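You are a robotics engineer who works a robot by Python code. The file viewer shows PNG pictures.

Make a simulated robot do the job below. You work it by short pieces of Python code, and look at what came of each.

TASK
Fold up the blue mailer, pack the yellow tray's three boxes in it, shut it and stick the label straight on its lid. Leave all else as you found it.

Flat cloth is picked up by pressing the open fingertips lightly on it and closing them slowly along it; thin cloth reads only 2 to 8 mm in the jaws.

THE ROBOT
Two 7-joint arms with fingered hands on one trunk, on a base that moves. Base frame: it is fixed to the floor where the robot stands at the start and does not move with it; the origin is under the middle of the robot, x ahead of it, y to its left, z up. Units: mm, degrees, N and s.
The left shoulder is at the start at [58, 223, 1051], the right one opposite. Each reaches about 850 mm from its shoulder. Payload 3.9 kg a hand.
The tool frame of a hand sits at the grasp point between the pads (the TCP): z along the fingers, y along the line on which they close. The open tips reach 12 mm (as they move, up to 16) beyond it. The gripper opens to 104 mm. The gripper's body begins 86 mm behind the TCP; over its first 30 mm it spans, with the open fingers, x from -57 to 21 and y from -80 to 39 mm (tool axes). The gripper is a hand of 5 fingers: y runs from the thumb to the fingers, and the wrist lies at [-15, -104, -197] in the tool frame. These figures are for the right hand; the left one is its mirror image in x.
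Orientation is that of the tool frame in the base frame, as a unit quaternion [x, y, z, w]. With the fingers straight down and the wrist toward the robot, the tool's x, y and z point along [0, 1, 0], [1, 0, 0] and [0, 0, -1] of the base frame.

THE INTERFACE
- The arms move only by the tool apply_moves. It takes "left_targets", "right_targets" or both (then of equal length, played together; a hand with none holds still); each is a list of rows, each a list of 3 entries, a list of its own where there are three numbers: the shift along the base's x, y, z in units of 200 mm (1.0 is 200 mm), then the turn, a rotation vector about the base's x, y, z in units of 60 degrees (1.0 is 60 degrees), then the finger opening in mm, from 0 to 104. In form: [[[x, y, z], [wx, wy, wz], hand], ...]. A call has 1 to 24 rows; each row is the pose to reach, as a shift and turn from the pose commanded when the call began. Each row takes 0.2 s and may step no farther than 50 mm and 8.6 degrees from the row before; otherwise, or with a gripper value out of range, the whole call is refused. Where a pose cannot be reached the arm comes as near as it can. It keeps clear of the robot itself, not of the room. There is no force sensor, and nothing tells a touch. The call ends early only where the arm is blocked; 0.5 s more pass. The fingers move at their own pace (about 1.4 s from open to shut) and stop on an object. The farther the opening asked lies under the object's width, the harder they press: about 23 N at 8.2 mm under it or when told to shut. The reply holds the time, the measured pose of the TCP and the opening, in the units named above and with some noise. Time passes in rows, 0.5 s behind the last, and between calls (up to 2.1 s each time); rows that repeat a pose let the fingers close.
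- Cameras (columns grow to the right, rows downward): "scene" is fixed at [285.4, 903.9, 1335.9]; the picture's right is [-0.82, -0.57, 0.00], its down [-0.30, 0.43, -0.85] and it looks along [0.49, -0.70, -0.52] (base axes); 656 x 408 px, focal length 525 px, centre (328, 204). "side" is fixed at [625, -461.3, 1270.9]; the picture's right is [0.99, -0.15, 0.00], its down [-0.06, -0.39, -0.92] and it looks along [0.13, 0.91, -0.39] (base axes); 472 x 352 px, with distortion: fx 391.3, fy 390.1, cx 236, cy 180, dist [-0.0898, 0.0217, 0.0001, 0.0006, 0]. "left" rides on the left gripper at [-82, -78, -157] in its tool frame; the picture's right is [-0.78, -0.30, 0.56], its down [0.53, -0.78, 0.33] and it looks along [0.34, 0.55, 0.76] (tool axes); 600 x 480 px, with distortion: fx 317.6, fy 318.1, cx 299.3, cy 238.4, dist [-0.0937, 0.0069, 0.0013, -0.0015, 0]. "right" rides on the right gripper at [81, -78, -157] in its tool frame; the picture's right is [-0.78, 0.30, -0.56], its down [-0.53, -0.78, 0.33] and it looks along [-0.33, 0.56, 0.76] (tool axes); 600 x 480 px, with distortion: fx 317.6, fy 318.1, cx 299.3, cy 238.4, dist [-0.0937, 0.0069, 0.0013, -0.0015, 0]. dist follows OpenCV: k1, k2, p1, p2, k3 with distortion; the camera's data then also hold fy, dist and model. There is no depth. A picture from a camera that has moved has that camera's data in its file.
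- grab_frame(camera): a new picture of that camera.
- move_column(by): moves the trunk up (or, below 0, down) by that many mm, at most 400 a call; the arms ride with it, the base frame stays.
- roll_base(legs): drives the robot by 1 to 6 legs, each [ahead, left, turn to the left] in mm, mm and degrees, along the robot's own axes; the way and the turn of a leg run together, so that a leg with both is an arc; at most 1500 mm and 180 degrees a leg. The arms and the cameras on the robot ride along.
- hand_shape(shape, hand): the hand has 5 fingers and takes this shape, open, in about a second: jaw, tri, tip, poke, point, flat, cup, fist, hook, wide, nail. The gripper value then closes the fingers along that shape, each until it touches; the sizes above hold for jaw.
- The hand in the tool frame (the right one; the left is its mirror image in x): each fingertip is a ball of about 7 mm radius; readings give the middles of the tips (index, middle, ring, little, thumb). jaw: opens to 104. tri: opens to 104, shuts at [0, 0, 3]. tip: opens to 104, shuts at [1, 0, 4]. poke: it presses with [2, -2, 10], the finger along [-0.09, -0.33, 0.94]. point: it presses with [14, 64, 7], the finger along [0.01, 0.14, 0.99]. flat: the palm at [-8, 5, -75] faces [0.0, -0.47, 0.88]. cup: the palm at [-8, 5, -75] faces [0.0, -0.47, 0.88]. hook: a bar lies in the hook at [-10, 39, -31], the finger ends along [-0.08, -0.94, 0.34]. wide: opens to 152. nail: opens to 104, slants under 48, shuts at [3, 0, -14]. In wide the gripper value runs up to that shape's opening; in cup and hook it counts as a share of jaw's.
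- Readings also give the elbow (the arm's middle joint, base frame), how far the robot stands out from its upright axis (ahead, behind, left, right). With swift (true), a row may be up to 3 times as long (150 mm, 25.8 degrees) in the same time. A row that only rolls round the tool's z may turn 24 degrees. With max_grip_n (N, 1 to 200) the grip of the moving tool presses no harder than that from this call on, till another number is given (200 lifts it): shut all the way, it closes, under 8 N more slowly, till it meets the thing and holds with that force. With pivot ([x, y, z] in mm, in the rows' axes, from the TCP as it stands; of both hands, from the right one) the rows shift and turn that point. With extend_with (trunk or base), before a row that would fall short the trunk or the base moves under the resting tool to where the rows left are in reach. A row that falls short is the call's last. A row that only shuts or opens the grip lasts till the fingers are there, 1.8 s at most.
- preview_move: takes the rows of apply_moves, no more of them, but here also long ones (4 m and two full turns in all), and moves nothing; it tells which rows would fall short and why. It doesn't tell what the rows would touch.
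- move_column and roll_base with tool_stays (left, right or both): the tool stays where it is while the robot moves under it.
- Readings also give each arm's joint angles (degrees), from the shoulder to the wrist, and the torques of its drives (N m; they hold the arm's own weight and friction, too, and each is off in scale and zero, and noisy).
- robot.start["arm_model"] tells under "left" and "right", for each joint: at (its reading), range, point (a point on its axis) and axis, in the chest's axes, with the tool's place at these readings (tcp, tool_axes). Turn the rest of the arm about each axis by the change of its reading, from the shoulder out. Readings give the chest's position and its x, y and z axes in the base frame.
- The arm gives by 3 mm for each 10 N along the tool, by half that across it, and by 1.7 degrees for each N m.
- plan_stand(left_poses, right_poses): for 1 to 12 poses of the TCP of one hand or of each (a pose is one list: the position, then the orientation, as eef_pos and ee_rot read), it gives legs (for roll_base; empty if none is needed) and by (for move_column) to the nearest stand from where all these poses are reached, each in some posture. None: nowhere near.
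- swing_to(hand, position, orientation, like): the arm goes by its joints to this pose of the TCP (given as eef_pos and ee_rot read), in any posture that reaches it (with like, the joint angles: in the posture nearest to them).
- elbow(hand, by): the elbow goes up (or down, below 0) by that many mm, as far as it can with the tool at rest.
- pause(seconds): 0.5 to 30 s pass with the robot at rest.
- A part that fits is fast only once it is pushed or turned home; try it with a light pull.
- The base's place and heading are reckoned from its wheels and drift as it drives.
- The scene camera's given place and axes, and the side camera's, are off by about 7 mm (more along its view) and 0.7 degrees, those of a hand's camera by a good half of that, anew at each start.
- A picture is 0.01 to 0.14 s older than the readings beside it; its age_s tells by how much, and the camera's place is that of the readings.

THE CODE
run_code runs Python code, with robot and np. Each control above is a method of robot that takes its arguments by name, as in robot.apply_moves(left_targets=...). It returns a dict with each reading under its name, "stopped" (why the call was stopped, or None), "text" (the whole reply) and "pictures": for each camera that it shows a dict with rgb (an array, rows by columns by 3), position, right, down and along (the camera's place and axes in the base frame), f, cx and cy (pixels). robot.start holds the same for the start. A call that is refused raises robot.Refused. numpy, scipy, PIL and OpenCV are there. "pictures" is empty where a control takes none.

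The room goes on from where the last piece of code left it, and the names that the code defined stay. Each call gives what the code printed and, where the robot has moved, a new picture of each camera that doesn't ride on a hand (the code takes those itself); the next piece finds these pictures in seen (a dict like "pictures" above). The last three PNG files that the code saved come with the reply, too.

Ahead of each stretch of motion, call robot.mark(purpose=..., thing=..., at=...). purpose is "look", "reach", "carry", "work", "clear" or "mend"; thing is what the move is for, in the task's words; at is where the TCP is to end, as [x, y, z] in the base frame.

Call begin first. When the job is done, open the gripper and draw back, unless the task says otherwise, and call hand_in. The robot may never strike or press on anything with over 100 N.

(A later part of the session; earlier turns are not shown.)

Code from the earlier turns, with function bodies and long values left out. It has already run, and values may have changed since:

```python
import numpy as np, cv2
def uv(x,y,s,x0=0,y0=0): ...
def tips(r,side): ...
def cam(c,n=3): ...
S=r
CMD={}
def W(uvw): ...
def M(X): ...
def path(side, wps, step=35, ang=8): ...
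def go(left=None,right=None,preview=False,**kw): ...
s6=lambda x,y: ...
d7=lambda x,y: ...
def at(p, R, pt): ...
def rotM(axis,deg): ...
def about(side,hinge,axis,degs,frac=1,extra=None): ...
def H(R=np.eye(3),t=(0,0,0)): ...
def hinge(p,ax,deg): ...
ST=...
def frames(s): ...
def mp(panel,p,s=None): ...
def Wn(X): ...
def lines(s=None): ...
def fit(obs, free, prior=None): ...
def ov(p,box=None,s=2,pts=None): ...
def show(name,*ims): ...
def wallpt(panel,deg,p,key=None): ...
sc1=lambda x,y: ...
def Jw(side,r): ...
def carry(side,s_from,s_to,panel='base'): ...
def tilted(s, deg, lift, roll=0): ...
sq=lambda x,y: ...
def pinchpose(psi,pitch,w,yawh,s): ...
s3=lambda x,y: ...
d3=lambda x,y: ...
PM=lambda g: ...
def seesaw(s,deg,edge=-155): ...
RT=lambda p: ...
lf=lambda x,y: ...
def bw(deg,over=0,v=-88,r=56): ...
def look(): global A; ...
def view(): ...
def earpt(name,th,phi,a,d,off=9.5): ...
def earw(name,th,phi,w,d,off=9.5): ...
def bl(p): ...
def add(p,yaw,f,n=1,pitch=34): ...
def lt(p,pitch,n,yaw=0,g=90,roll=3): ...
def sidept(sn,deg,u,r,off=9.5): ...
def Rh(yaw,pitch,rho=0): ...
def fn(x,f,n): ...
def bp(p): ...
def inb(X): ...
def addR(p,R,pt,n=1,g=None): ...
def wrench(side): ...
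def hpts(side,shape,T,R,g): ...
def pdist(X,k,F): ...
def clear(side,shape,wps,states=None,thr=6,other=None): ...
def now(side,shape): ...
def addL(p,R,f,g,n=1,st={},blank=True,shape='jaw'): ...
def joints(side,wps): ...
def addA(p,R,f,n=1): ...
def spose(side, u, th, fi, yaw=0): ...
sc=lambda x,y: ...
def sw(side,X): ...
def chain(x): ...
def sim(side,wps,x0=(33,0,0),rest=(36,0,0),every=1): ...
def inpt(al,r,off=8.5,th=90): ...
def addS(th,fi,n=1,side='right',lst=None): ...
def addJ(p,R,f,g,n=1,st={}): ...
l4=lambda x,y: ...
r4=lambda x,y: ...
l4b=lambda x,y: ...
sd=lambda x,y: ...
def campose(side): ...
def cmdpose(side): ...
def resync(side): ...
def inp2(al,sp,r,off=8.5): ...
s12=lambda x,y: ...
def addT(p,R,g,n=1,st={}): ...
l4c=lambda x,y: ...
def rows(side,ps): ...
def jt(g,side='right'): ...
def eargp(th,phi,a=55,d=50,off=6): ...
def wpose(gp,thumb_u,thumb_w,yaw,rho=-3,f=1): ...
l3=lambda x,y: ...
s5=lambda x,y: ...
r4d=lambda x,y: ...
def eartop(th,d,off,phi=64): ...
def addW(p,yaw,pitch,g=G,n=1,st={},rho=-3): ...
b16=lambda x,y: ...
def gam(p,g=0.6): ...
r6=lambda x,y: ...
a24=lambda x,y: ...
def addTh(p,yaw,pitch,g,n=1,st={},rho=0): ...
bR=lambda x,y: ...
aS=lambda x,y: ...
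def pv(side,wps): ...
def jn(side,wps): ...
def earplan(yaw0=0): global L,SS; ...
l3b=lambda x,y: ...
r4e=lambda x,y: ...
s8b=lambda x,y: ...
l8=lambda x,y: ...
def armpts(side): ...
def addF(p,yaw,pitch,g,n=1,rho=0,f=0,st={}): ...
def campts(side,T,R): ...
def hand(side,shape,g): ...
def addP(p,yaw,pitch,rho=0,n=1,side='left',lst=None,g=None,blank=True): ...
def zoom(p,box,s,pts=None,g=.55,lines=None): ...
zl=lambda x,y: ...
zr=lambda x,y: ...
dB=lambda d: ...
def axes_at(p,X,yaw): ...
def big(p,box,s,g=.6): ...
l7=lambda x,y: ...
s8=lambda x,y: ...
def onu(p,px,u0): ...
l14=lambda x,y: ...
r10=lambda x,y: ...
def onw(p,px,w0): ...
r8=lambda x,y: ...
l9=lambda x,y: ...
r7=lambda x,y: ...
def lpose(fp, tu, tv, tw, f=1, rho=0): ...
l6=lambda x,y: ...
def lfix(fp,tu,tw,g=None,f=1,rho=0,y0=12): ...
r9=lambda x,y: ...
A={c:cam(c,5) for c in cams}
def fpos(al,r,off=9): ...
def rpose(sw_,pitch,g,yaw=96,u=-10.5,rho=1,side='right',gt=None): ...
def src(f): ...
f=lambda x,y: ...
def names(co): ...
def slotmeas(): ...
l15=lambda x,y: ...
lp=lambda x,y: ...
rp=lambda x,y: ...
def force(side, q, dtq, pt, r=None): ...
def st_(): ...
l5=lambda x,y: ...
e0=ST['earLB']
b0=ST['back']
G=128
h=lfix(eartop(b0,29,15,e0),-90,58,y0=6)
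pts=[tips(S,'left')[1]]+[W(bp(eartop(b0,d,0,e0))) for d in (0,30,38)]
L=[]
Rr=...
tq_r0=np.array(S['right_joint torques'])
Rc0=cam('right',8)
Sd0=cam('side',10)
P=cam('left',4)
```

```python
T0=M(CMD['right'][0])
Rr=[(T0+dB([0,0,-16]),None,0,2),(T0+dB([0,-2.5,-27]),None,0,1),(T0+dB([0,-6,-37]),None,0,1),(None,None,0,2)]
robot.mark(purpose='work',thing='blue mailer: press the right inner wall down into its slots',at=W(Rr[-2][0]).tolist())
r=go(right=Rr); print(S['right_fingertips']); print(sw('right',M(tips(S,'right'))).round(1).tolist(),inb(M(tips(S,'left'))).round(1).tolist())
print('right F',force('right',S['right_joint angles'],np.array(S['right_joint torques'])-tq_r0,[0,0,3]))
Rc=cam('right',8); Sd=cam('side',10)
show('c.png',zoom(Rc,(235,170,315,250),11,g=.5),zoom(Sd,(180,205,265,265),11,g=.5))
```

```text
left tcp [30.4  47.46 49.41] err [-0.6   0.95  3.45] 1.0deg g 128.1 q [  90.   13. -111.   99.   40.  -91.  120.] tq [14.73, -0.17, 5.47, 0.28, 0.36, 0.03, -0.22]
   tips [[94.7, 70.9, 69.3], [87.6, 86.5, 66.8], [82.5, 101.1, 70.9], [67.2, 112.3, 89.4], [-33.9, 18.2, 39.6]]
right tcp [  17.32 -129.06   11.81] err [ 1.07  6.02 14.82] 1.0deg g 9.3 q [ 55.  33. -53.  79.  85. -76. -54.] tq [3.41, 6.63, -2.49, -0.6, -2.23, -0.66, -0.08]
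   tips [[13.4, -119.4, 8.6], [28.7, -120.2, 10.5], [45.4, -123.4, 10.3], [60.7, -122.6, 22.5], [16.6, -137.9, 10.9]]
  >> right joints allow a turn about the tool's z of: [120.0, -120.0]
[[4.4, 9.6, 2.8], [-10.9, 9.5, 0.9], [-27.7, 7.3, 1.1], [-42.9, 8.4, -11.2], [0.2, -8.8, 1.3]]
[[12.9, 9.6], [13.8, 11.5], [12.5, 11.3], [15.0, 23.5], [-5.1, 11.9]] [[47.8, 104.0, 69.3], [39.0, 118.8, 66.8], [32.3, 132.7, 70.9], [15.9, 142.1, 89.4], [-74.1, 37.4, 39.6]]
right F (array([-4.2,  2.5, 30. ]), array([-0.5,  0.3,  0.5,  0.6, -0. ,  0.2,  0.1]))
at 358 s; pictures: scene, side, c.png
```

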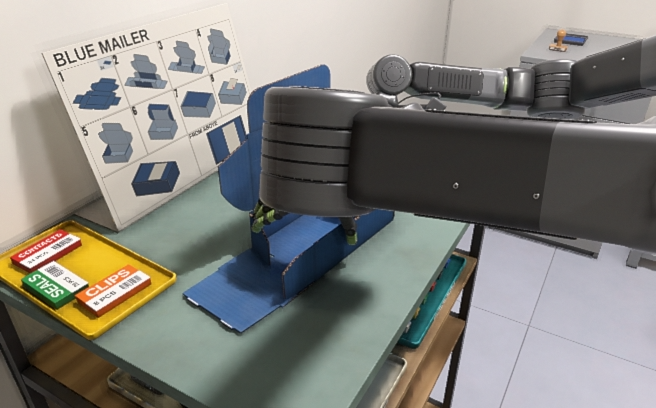

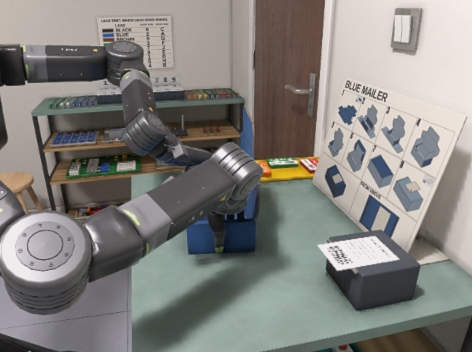

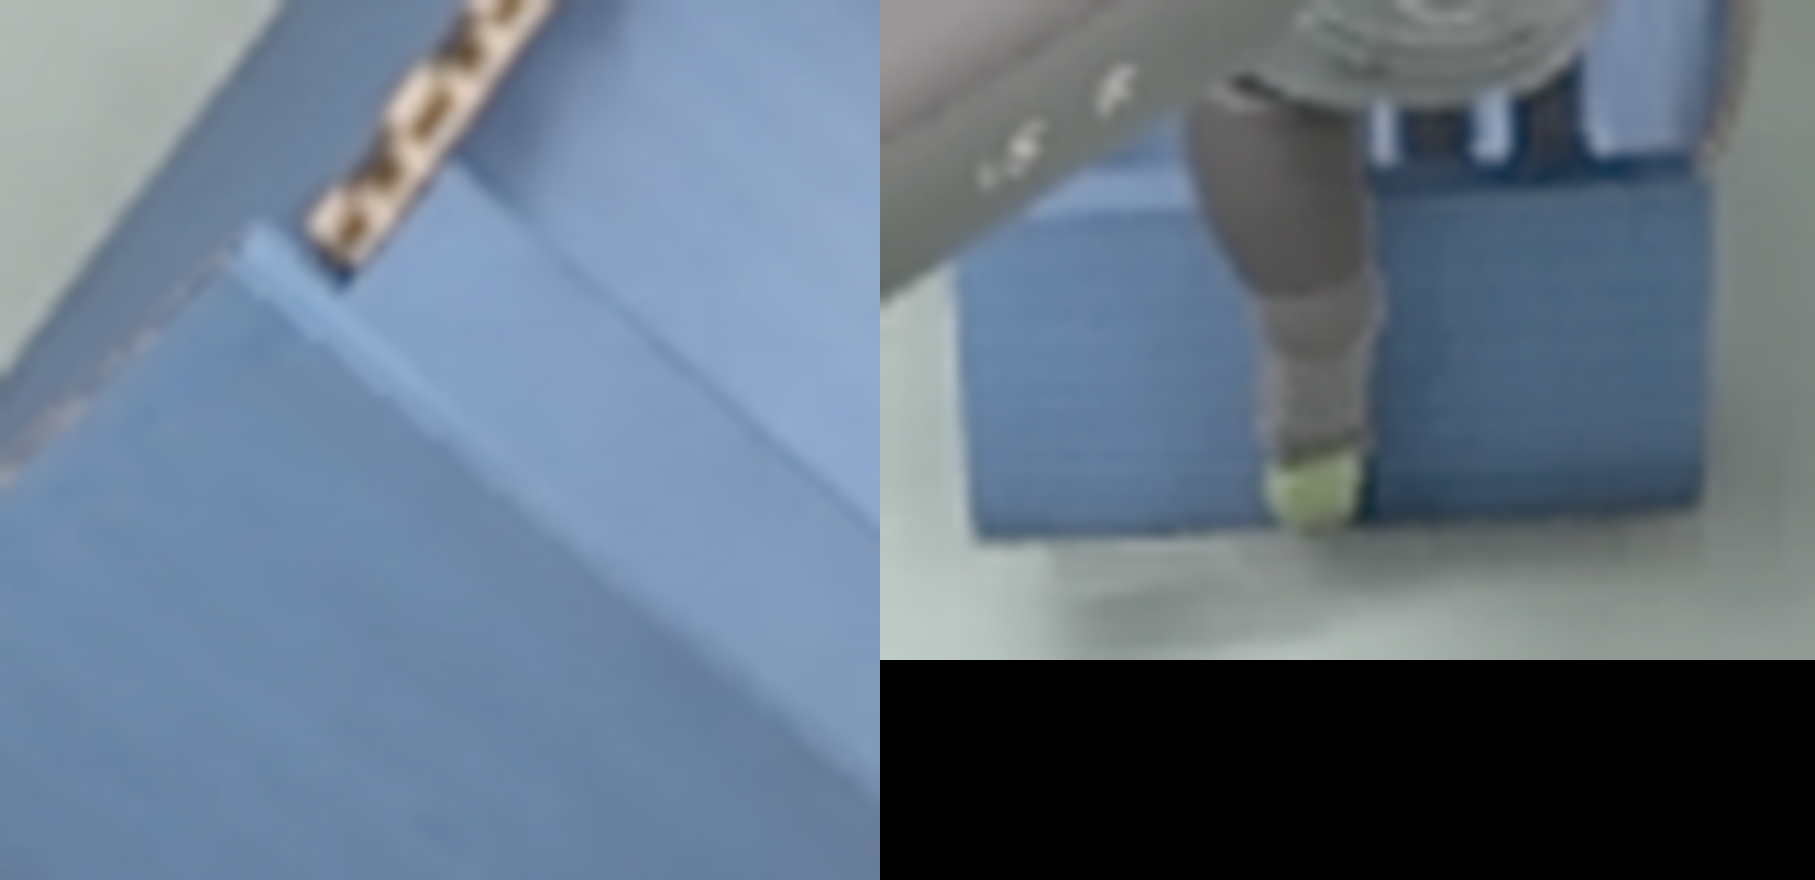

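```python
T1=M(CMD['right'][0])
Rr=[(T1+dB([1,-3.5,-9]),None,0,1),(None,None,0,2)]
robot.mark(purpose='work',thing='blue mailer: press the right inner wall down into its slots',at=W(Rr[0][0]).tolist())
r=go(right=Rr); print(S['right_fingertips']); print(sw('right',M(tips(S,'right'))).round(1).tolist())
print('right F',force('right',S['right_joint angles'],np.array(S['right_joint torques'])-tq_r0,[0,0,3]))
Rc1=cam('right',8); Sd1=cam('side',10)
show('c.png',zoom(Rc1,(235,170,315,250),11,g=.5),zoom(Sd1,(180,205,265,265),11,g=.5))
```

```text
left tcp [27.93 49.08 48.51] err [-3.07  2.57  2.55] 1.0deg g 127.7 q [  90.   13. -111.   99.   40.  -91.  120.] tq [15.95, -1.14, 6.01, -0.16, -0.09, 0.04, -0.2]
   tips [[92.2, 72.8, 68.4], [84.7, 89.0, 66.2], [79.9, 102.9, 70.0], [64.5, 114.0, 88.5], [-36.2, 19.6, 38.7]]
right tcp [  17.51 -129.18   11.31] err [ 0.66  9.49 23.32] 1.6deg g 10.0 q [ 55.  33. -53.  79.  86. -76. -55.] tq [-1.74, 7.98, -5.52, -4.16, -4.24, -0.97, -0.43]
   tips [[13.6, -119.4, 8.3], [28.9, -120.3, 10.1], [45.6, -123.4, 9.9], [60.9, -122.8, 22.1], [16.8, -138.0, 10.3]]
  >> right joints allow a turn about the tool's z of: [130.0, -120.0]
[[4.4, 9.6, 2.8], [-10.9, 9.5, 0.9], [-27.7, 7.3, 1.1], [-42.9, 8.4, -11.2], [0.2, -8.8, 1.3]]
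[[12.9, 9.3], [13.7, 11.1], [12.5, 10.9], [14.8, 23.1], [-5.2, 11.3]]
right F (array([-7.8,  4. , 43.1]), array([-0.5, -0.1,  0.8,  0.3, -0.2, -0.1,  0.1]))
at 359 s; pictures: scene, side, c.png
```

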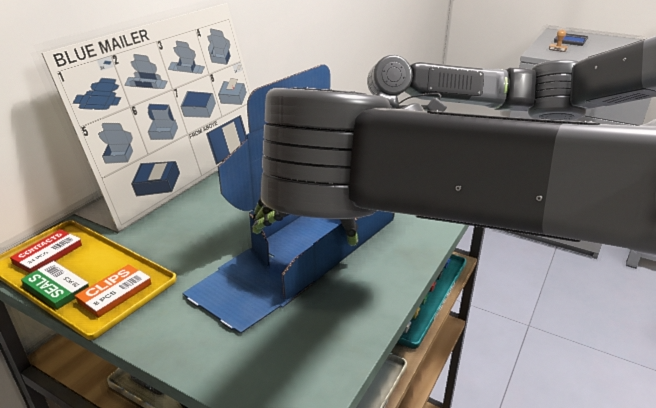

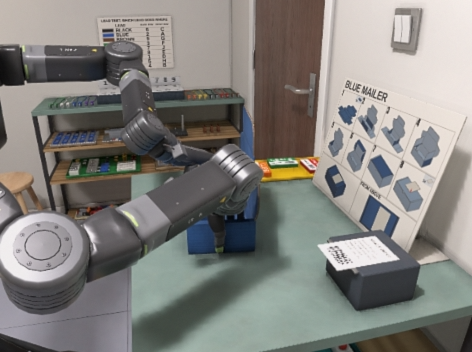

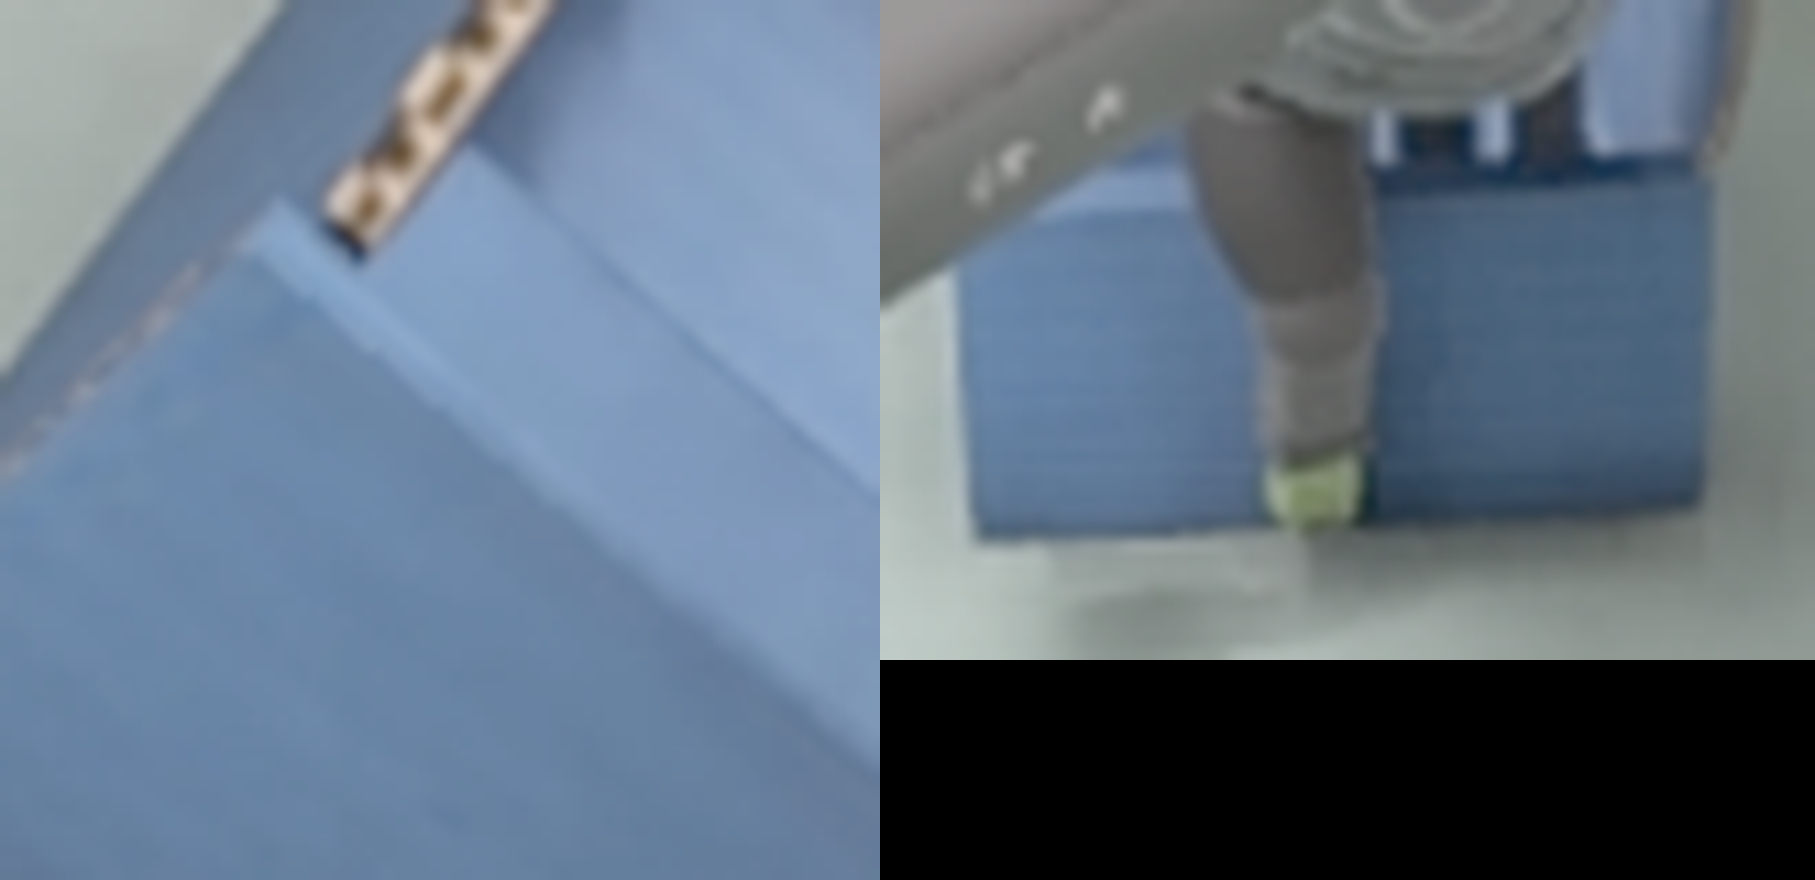

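```python
Rr=[(T0+dB([0,-2,-27]),None,0,2),(T0+dB([0,1,-22]),None,20,2),rpose([27,13],-3,24,u=-6,yaw=93)+(1,),rpose([38,22],-3,38,u=-6,yaw=93)+(1,),rpose([48,33],-3,50,u=-6,yaw=93)+(2,)]
robot.mark(purpose='work',thing='blue mailer: check that the right tabs hold',at=W(Rr[-1][0]).tolist())
r=go(right=Rr); print(sw('right',M(tips(S,'right'))).round(1).tolist(),inb(M(tips(S,'left'))).round(1).tolist())
look(); Rc=cam('right',8); Sd=cam('side',10)
show('c.png',zoom(Rc,(200,150,380,310),5,g=.5),zoom(Sd,(180,205,265,265),11,g=.5))
```

```text
g 24 f [27 13] tips [[26.6, 14.3], [27.4, 13.7], [29.5, 17.4], [-12.0, 17.2]]
g 38 f [38 22] tips [[37.6, 23.3], [38.4, 22.7], [40.5, 26.3], [-14.9, 27.0]]
g 50 f [48 33] tips [[47.6, 34.4], [48.4, 33.6], [50.5, 37.3], [-16.9, 38.7]]
left tcp [31.29 46.18 48.51] err [ 0.29 -0.33  2.55] 1.0deg g 127.6 q [  90.   13. -111.   99.   40.  -92.  120.] tq [16.01, -0.67, 5.42, -0.02, -0.06, 0.29, -0.17]
   tips [[95.6, 69.9, 68.4], [90.1, 84.3, 66.2], [83.2, 100.0, 70.1], [67.9, 111.0, 88.6], [-33.1, 16.3, 38.4]]
right tcp [  17.16 -114.5    39.71] err [-1.67  2.21  1.24] 0.2deg g 51.9 q [ 59.  32. -54.  81.  85. -78. -49.] tq [16.32, 2.05, 5.31, 4.1, 0.46, 0.42, 0.1]
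   tips [[13.3, -82.5, 33.6], [30.5, -78.1, 33.7], [47.2, -84.6, 37.1], [61.8, -82.3, 49.5], [15.8, -147.7, 38.8]]
  >> right joints allow a turn about the tool's z of: [110.0, -120.0]
[[49.5, 34.6], [55.8, 34.7], [51.2, 38.1], [55.1, 50.5], [-14.9, 39.8]] [[48.7, 103.1, 68.4], [41.7, 116.9, 66.2], [33.1, 131.7, 70.1], [16.7, 140.9, 88.6], [-73.1, 35.6, 38.4]]
at 361 s; pictures: scene, side, a.png, b.png, c.png
```

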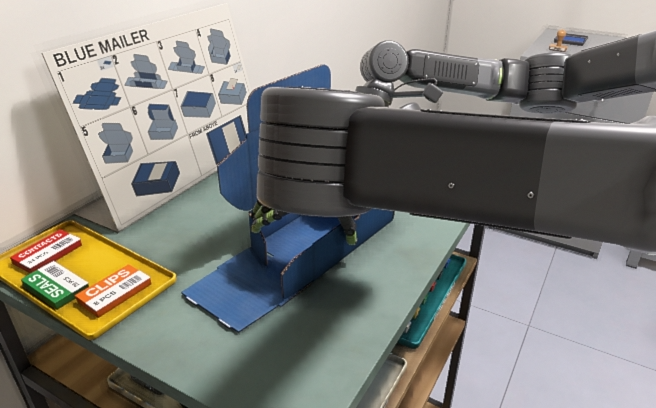

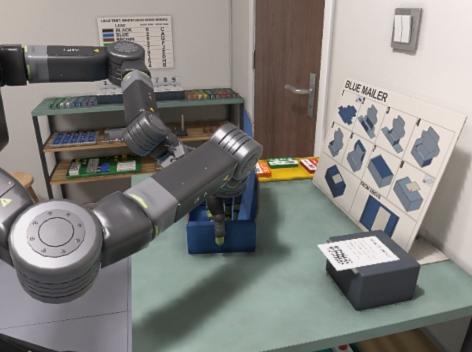

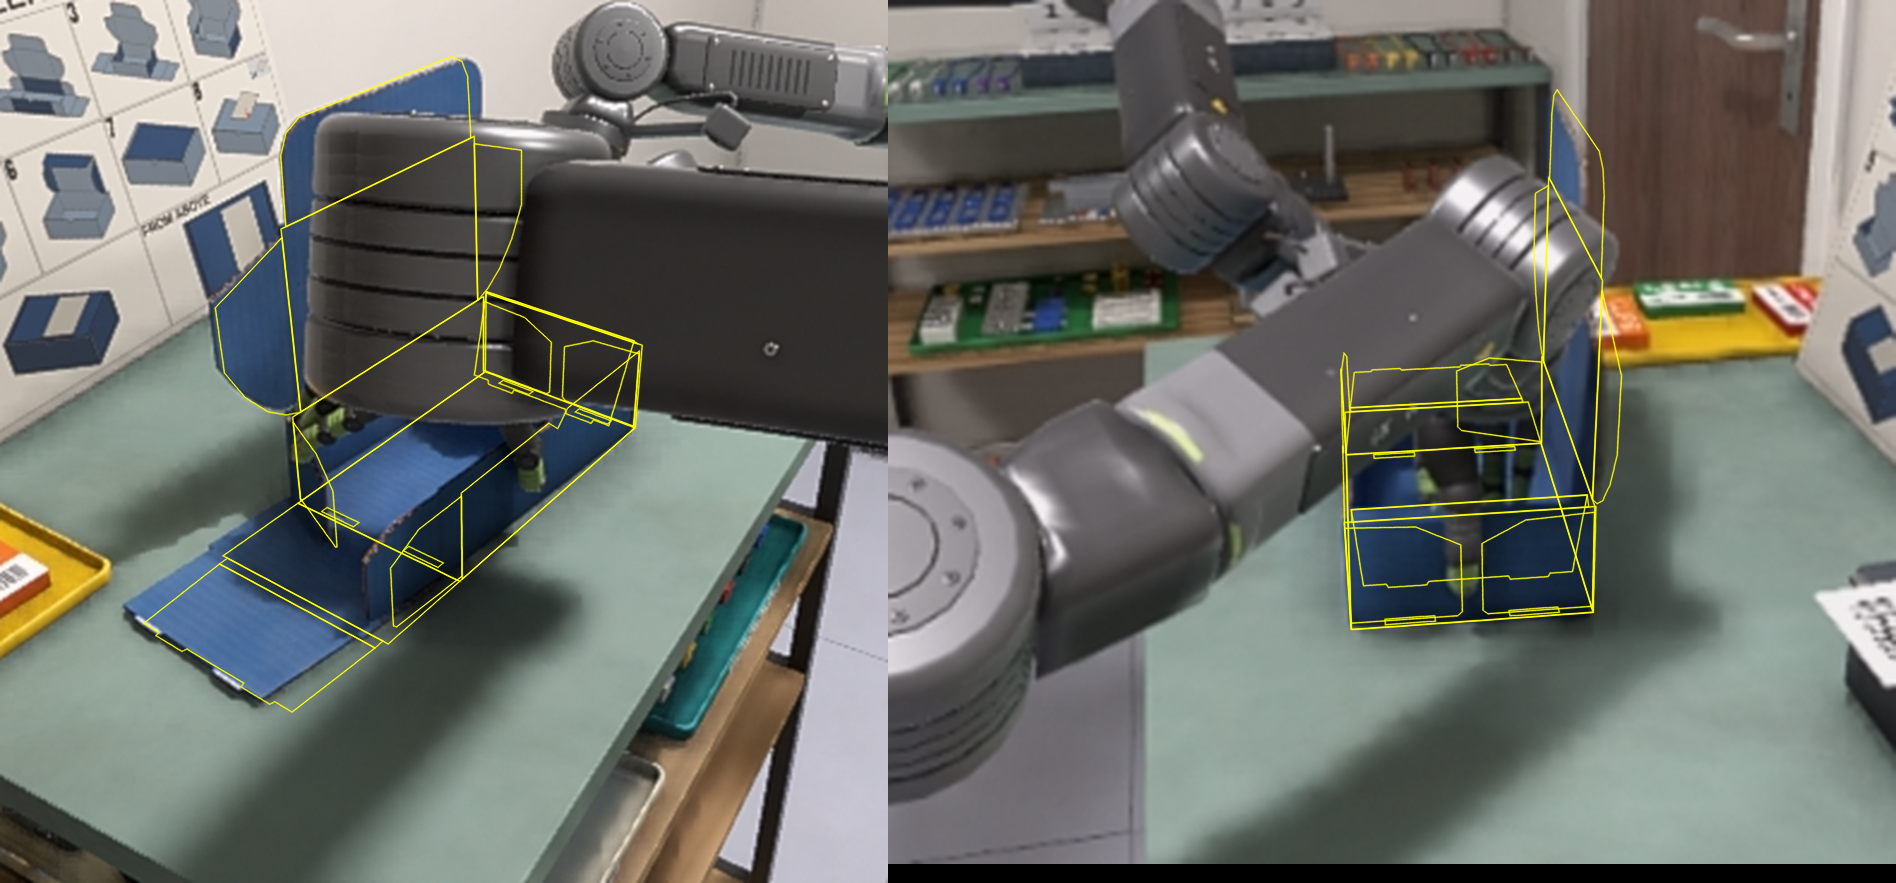

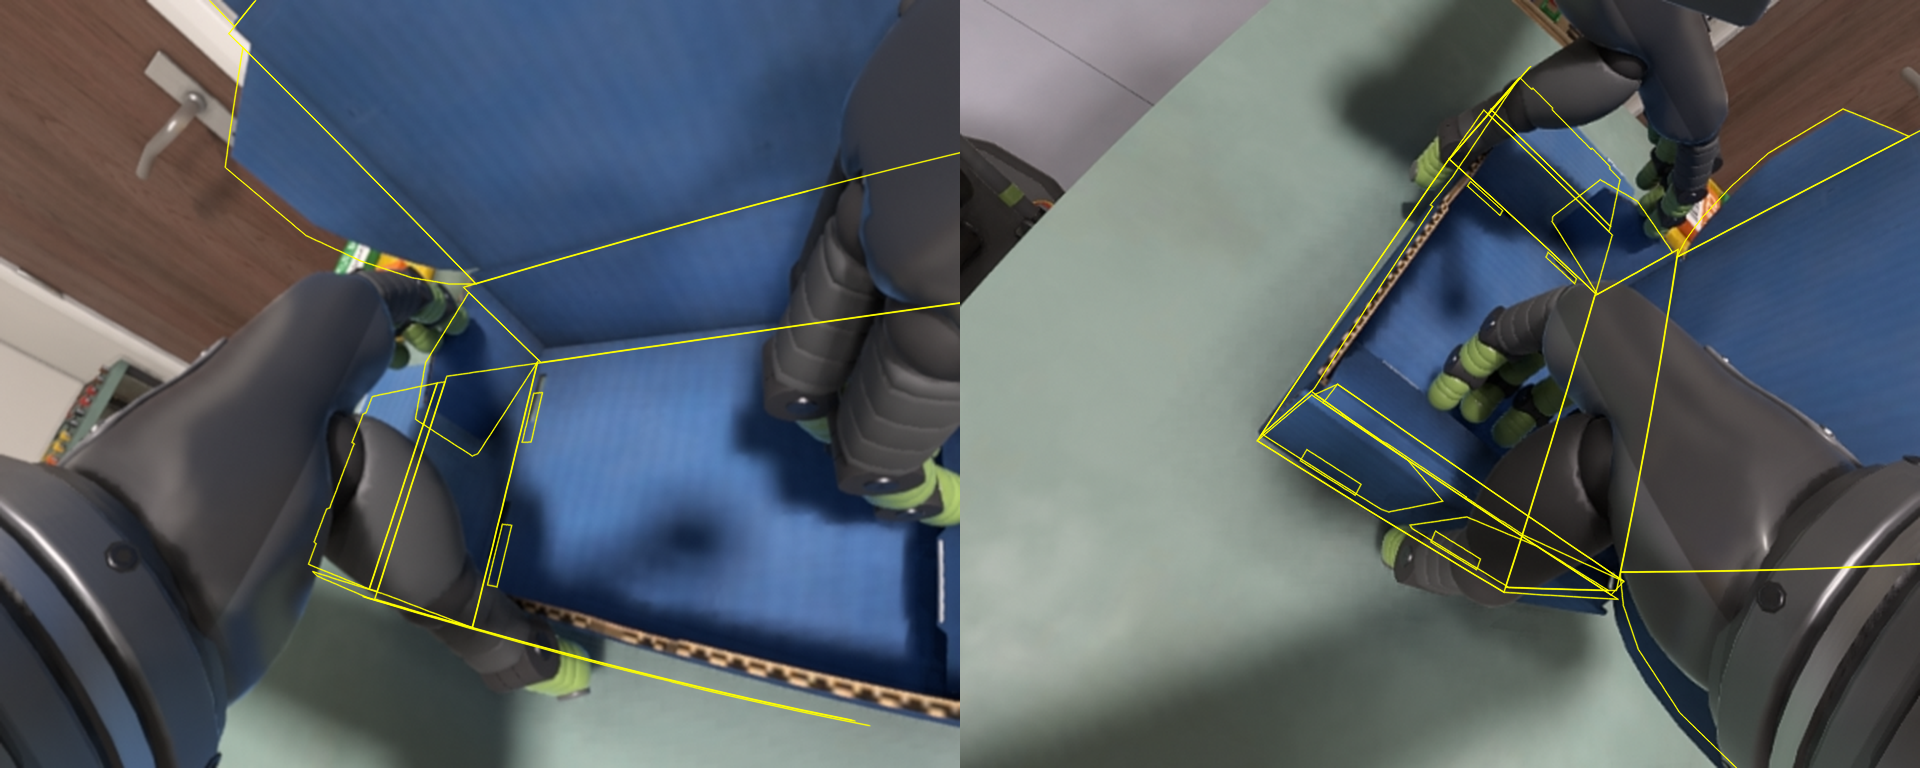

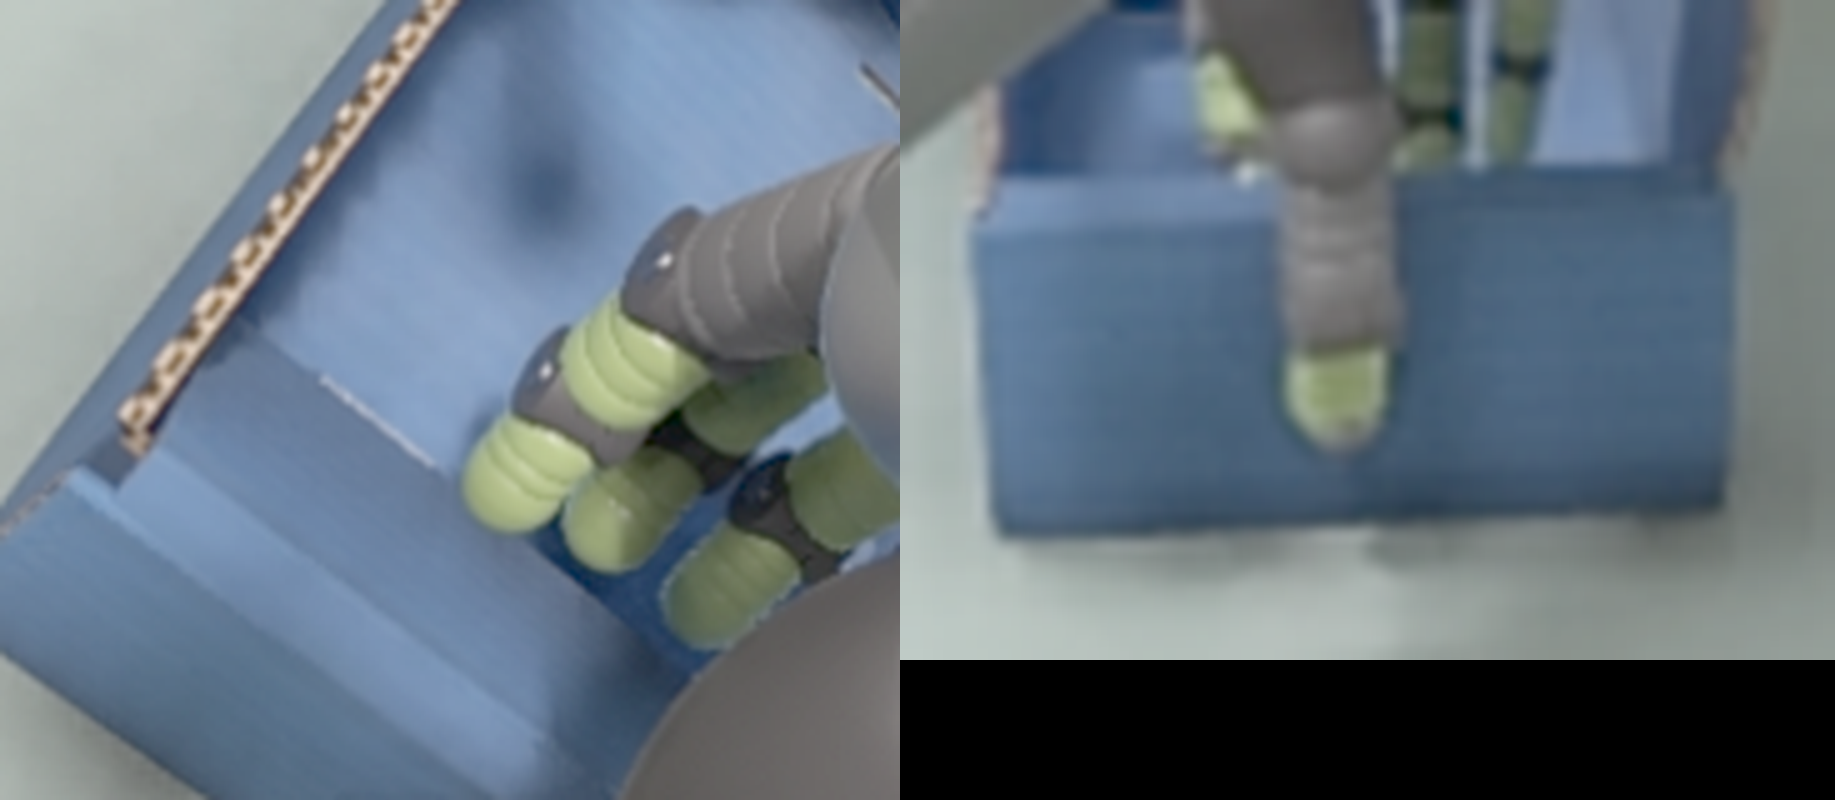

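```python
P=A['left']; Sc=A['scene']; Sd=A['side']; Rc=A['right']; r5=lambda x,y:np.array(uv(x,y,5,200,150)); s11=lambda x,y:np.array(uv(x-900,y,11,180,205))
obs=[(P,b16(546,347),'base',(67,106)),(P,b16(477,269),'back',(135.5,97)),(P,b16(232,155),'dustL',(236,155.3)),(P,b16(700,650),'front',(-134,-11,-1)),(P,b16(610,628),'front',(-134,11,-1)),
(Rc,bR(1259,432),'outR',(-68,-107,-2)),(Rc,r5(72,475),'outR',(-68,-175,-2)),(Rc,r5(125,420),'front',(-134,-104.5,-2)),
(Sc,a24(123,608),'inL',(60,248)),(Sc,a24(263,698),'inL',(-60,248)),(Sd,s11(997,538),'outR',(-68,-107,-2)),(Sd,s11(1723,508),'outR',(68,-107,-2)),(Sd,s11(1733,205),'outR',(68,-175,-2))]
fit(obs,['u','v','yaw','front','back','outR']); yB=ST['yaw']
print(sw('right',M(tips(S,'right'))).round(1).tolist(),inb(M(tips(S,'right')))[:,0],inb(M(tips(S,'left'))).round(1).tolist())
show('c.png',ov(P,(200,130,400,460),s=3),zoom(P,(220,140,360,300),6))
```

```text
{'u': 39.8, 'v': -28.1, 'yaw': -9.7, 'front': 93.5, 'back': 92.9, 'outR': 87.7} res [[1.4, 0.1], [5.6, 1.0], [1.4, 0.7], [-7.3, 1.0], [-6.8, -0.7], [-2.5, 1.5], [0.6, 0.4], [0.5, 3.9], [2.3, -0.5], [0.4, 0.7], [-1.1, 0.6], [0.5, 0.6], [0.4, -0.4]]
[[48.9, 34.6], [56.2, 34.7], [52.5, 38.1], [57.2, 50.5], [-14.9, 39.8]] [-17.02  -0.81  16.74  30.8   -3.63] [[38.6, 105.9, 68.4], [30.8, 119.2, 66.2], [21.4, 133.5, 70.1], [4.4, 141.9, 88.6], [-79.3, 31.6, 38.4]]
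at 361 s; pictures: c.png
```

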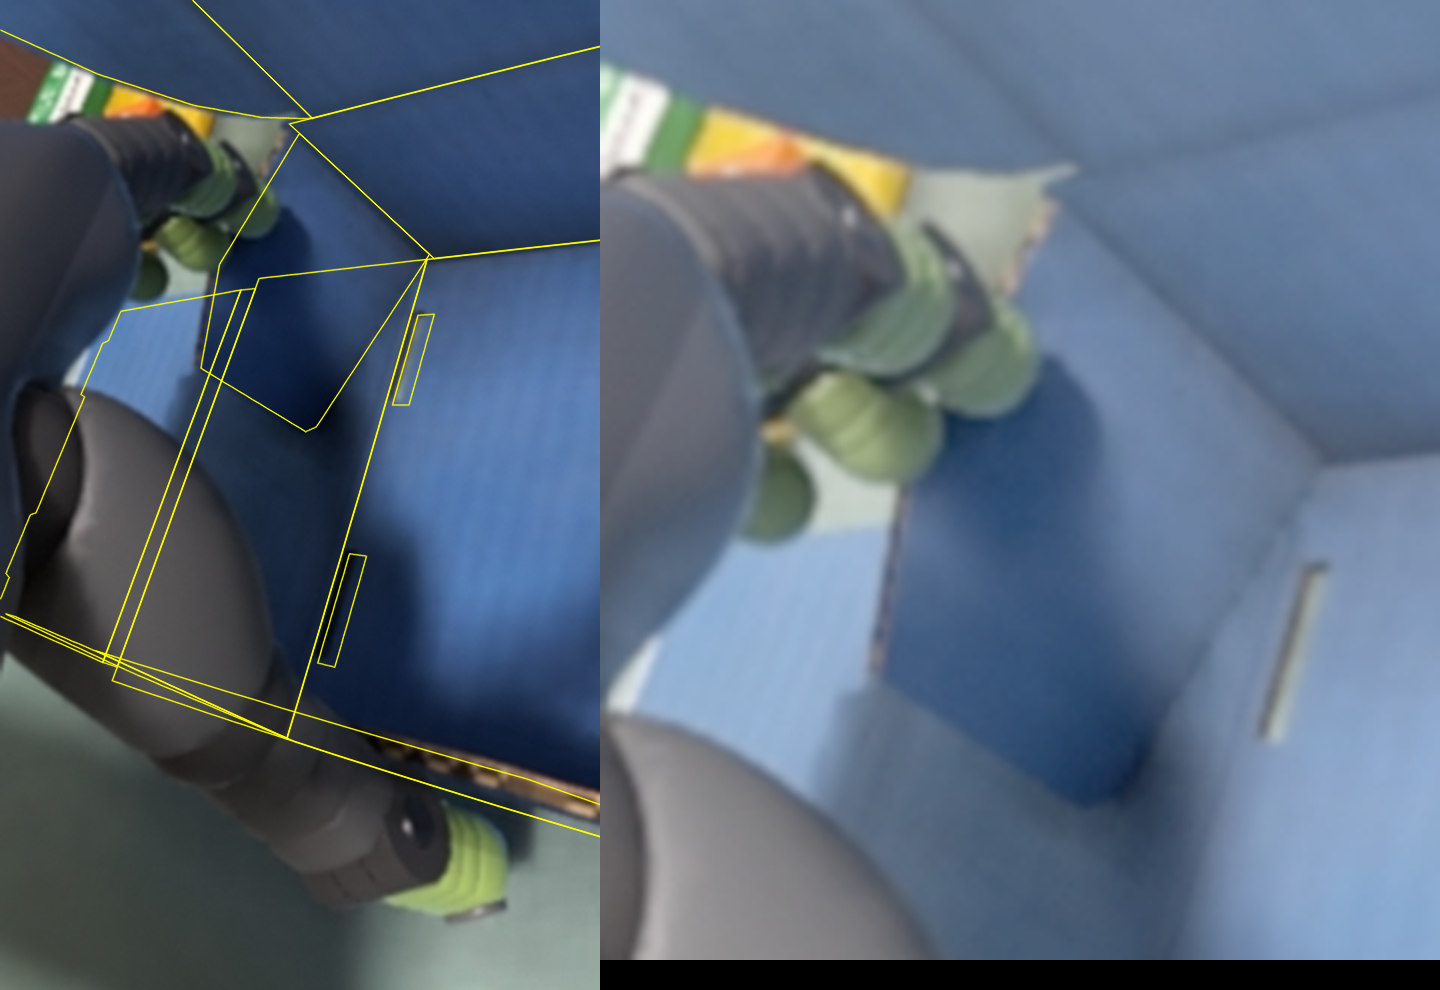

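```python
Tl,Rl=CMD['left']; X=inb(M(Tl+jt(G,'left')@Rl.T)); print(X.round(1).tolist())
L=[lfix(X[1]+[3.5,0,1.2],X[4][0]-4.5,X[4][2]+1,y0=28)+(2,)]
Rr=[rpose(fpos(131,54),0,56,u=-6,yaw=94)+(1,),rpose(fpos(129,43),3,48,u=-5,yaw=94)+(2,),rpose(fpos(143,43),3,38,u=-5,yaw=94)+(1,),rpose(fpos(157,43),2,27,u=-5,yaw=94)+(1,),rpose(fpos(169,43),0,15,u=-5,yaw=94)+(1,),rpose([12.5,28.5],-2,0,gt=4,u=-5,yaw=94)+(1,),(None,None,0,3)]
clear('right','jaw',Rr[:2],None,thr=6,other=armpts('left'))
robot.mark(purpose='mend',thing='blue mailer: pinch the right wall higher up',at=W(Rr[-2][0]).tolist())
r=go(left=L,right=Rr); print(S['right_fingertips']); print(sw('right',M(tips(S,'right'))).round(1).tolist(),inb(M(tips(S,'left'))).round(1).tolist())
tq_r0=np.array(S['right_joint torques'])
Rc0=cam('right',8); Sd0=cam('side',10); P=cam('left',4)
show('c.png',zoom(Rc0,(235,180,315,260),11,g=.5),zoom(Sd0,(180,205,265,265),11,g=.5))
```

```text
[[38.6, 105.1, 62.6], [29.1, 119.8, 61.4], [20.1, 132.7, 64.9], [4.1, 142.2, 83.2], [-80.7, 32.3, 36.0]]
yaw 28.6 pitch 11.1 [[40.6, 104.2, 63.8], [32.6, 119.8, 62.6], [24.9, 133.6, 66.1], [-85.2, 43.4, 37.0]]
g 56 f [52.4 43.4] tips [[51.8, 44.8], [53.0, 43.9], [55.1, 47.7], [-18.6, 45.7]]
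g 48 f [44.8 51.9] tips [[44.2, 53.3], [45.4, 52.6], [47.3, 56.3], [-18.2, 50.9]]
g 38 f [38.8 43.1] tips [[38.2, 44.4], [39.4, 43.7], [41.3, 47.5], [-14.3, 42.5]]
g 27 f [30.8 35.9] tips [[30.2, 37.2], [31.4, 36.7], [33.4, 40.4], [-11.3, 36.6]]
g 15 f [22.7 31.5] tips [[22.1, 32.7], [23.3, 32.3], [25.5, 36.0], [-7.4, 33.6]]
g 0 f [12.5 28.5] tips [[11.9, 29.7], [13.1, 29.3], [15.4, 33.0], [-6.6, 31.2]]
0 wp 0 {}
1 wp 1 {}
2 wp 1 {}
left tcp [31.46 51.69 48.41] err [ 0.49 -0.06  1.35] 0.8deg g 127.6 q [  91.   16. -112.  102.   38.  -87.  117.] tq [15.93, 0.14, 5.6, 0.32, 0.0, 0.08, -0.2]
   tips [[97.8, 69.0, 68.1], [93.4, 84.5, 65.1], [88.5, 100.2, 69.7], [74.4, 112.8, 88.2], [-35.5, 28.3, 38.5]]
right tcp [  18.32 -120.82   45.11] err [ 2.59  8.17 12.27] 1.9deg g 47.2 q [ 57.  34. -52.  83.  86. -76. -49.] tq [4.68, 8.32, -1.62, 0.1, -2.11, -2.14, -0.04]
   tips [[16.1, -86.6, 42.3], [32.1, -88.2, 40.5], [48.3, -94.5, 44.6], [63.4, -94.3, 57.0], [15.9, -147.1, 42.9]]
  >> left joints allow a turn about the tool's z of: [80.0, -90.0]
  >> right joints allow a turn about the tool's z of: [200.0, -130.0]
[[5.5, 33.9, 2.7], [-10.6, 33.8, 4.4], [-27.3, 29.0, 0.2], [-42.3, 30.6, -12.3], [-0.1, -26.4, 2.3]]
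[[45.4, 43.3], [46.4, 41.5], [42.9, 45.6], [45.6, 58.0], [-14.4, 43.9]] [[40.9, 105.4, 68.1], [33.9, 120.0, 65.1], [26.5, 134.6, 69.7], [10.5, 144.7, 88.2], [-83.7, 42.9, 38.5]]
at 363 s; pictures: scene, side, c.png
```

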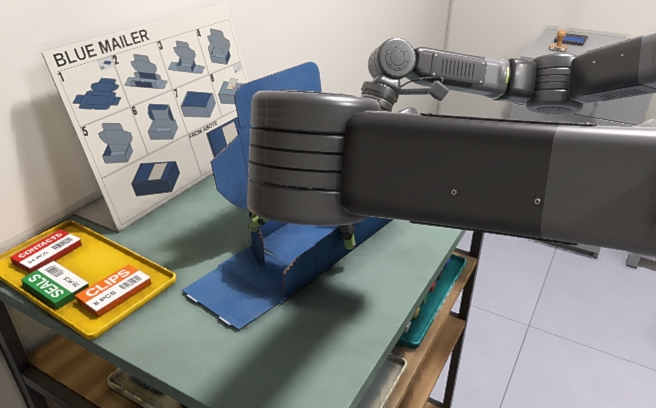

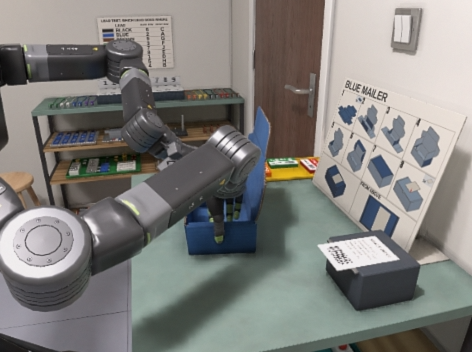

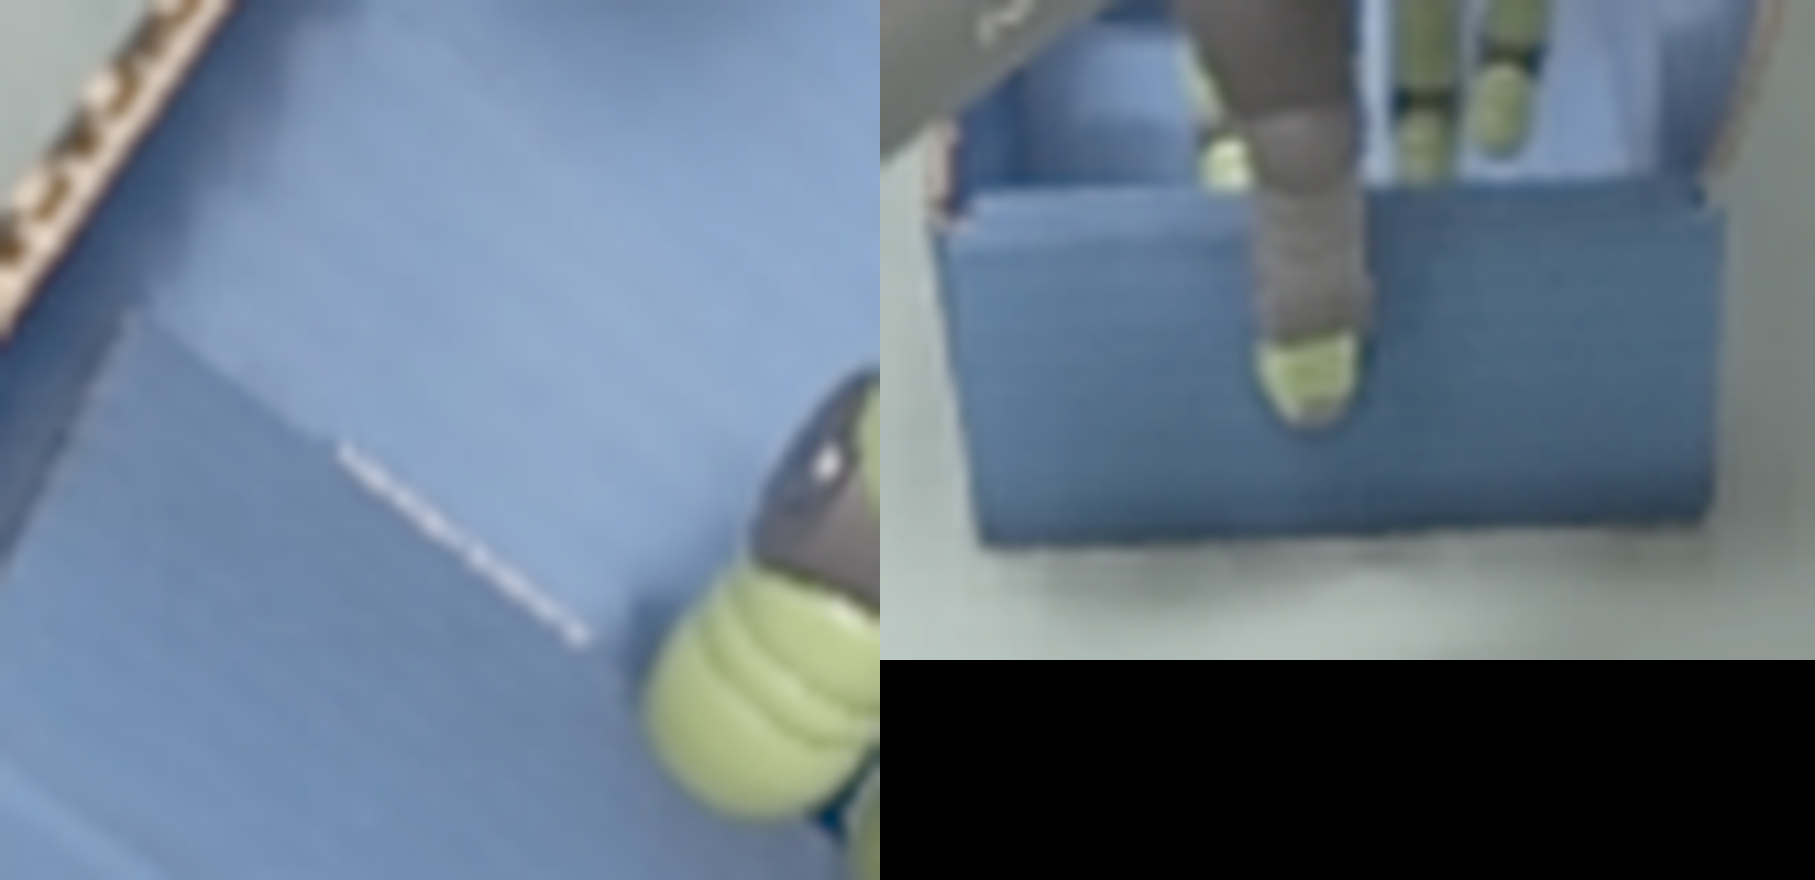

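```python
look(); P=A['left']; Sc=A['scene']; Sd=A['side']; Rc=A['right']
show('c.png',zoom(Rc,(185,170,305,300),7,g=.5),zoom(P,(220,140,360,300),6))
```

```text
at 363 s; pictures: a.png, b.png, c.png
```

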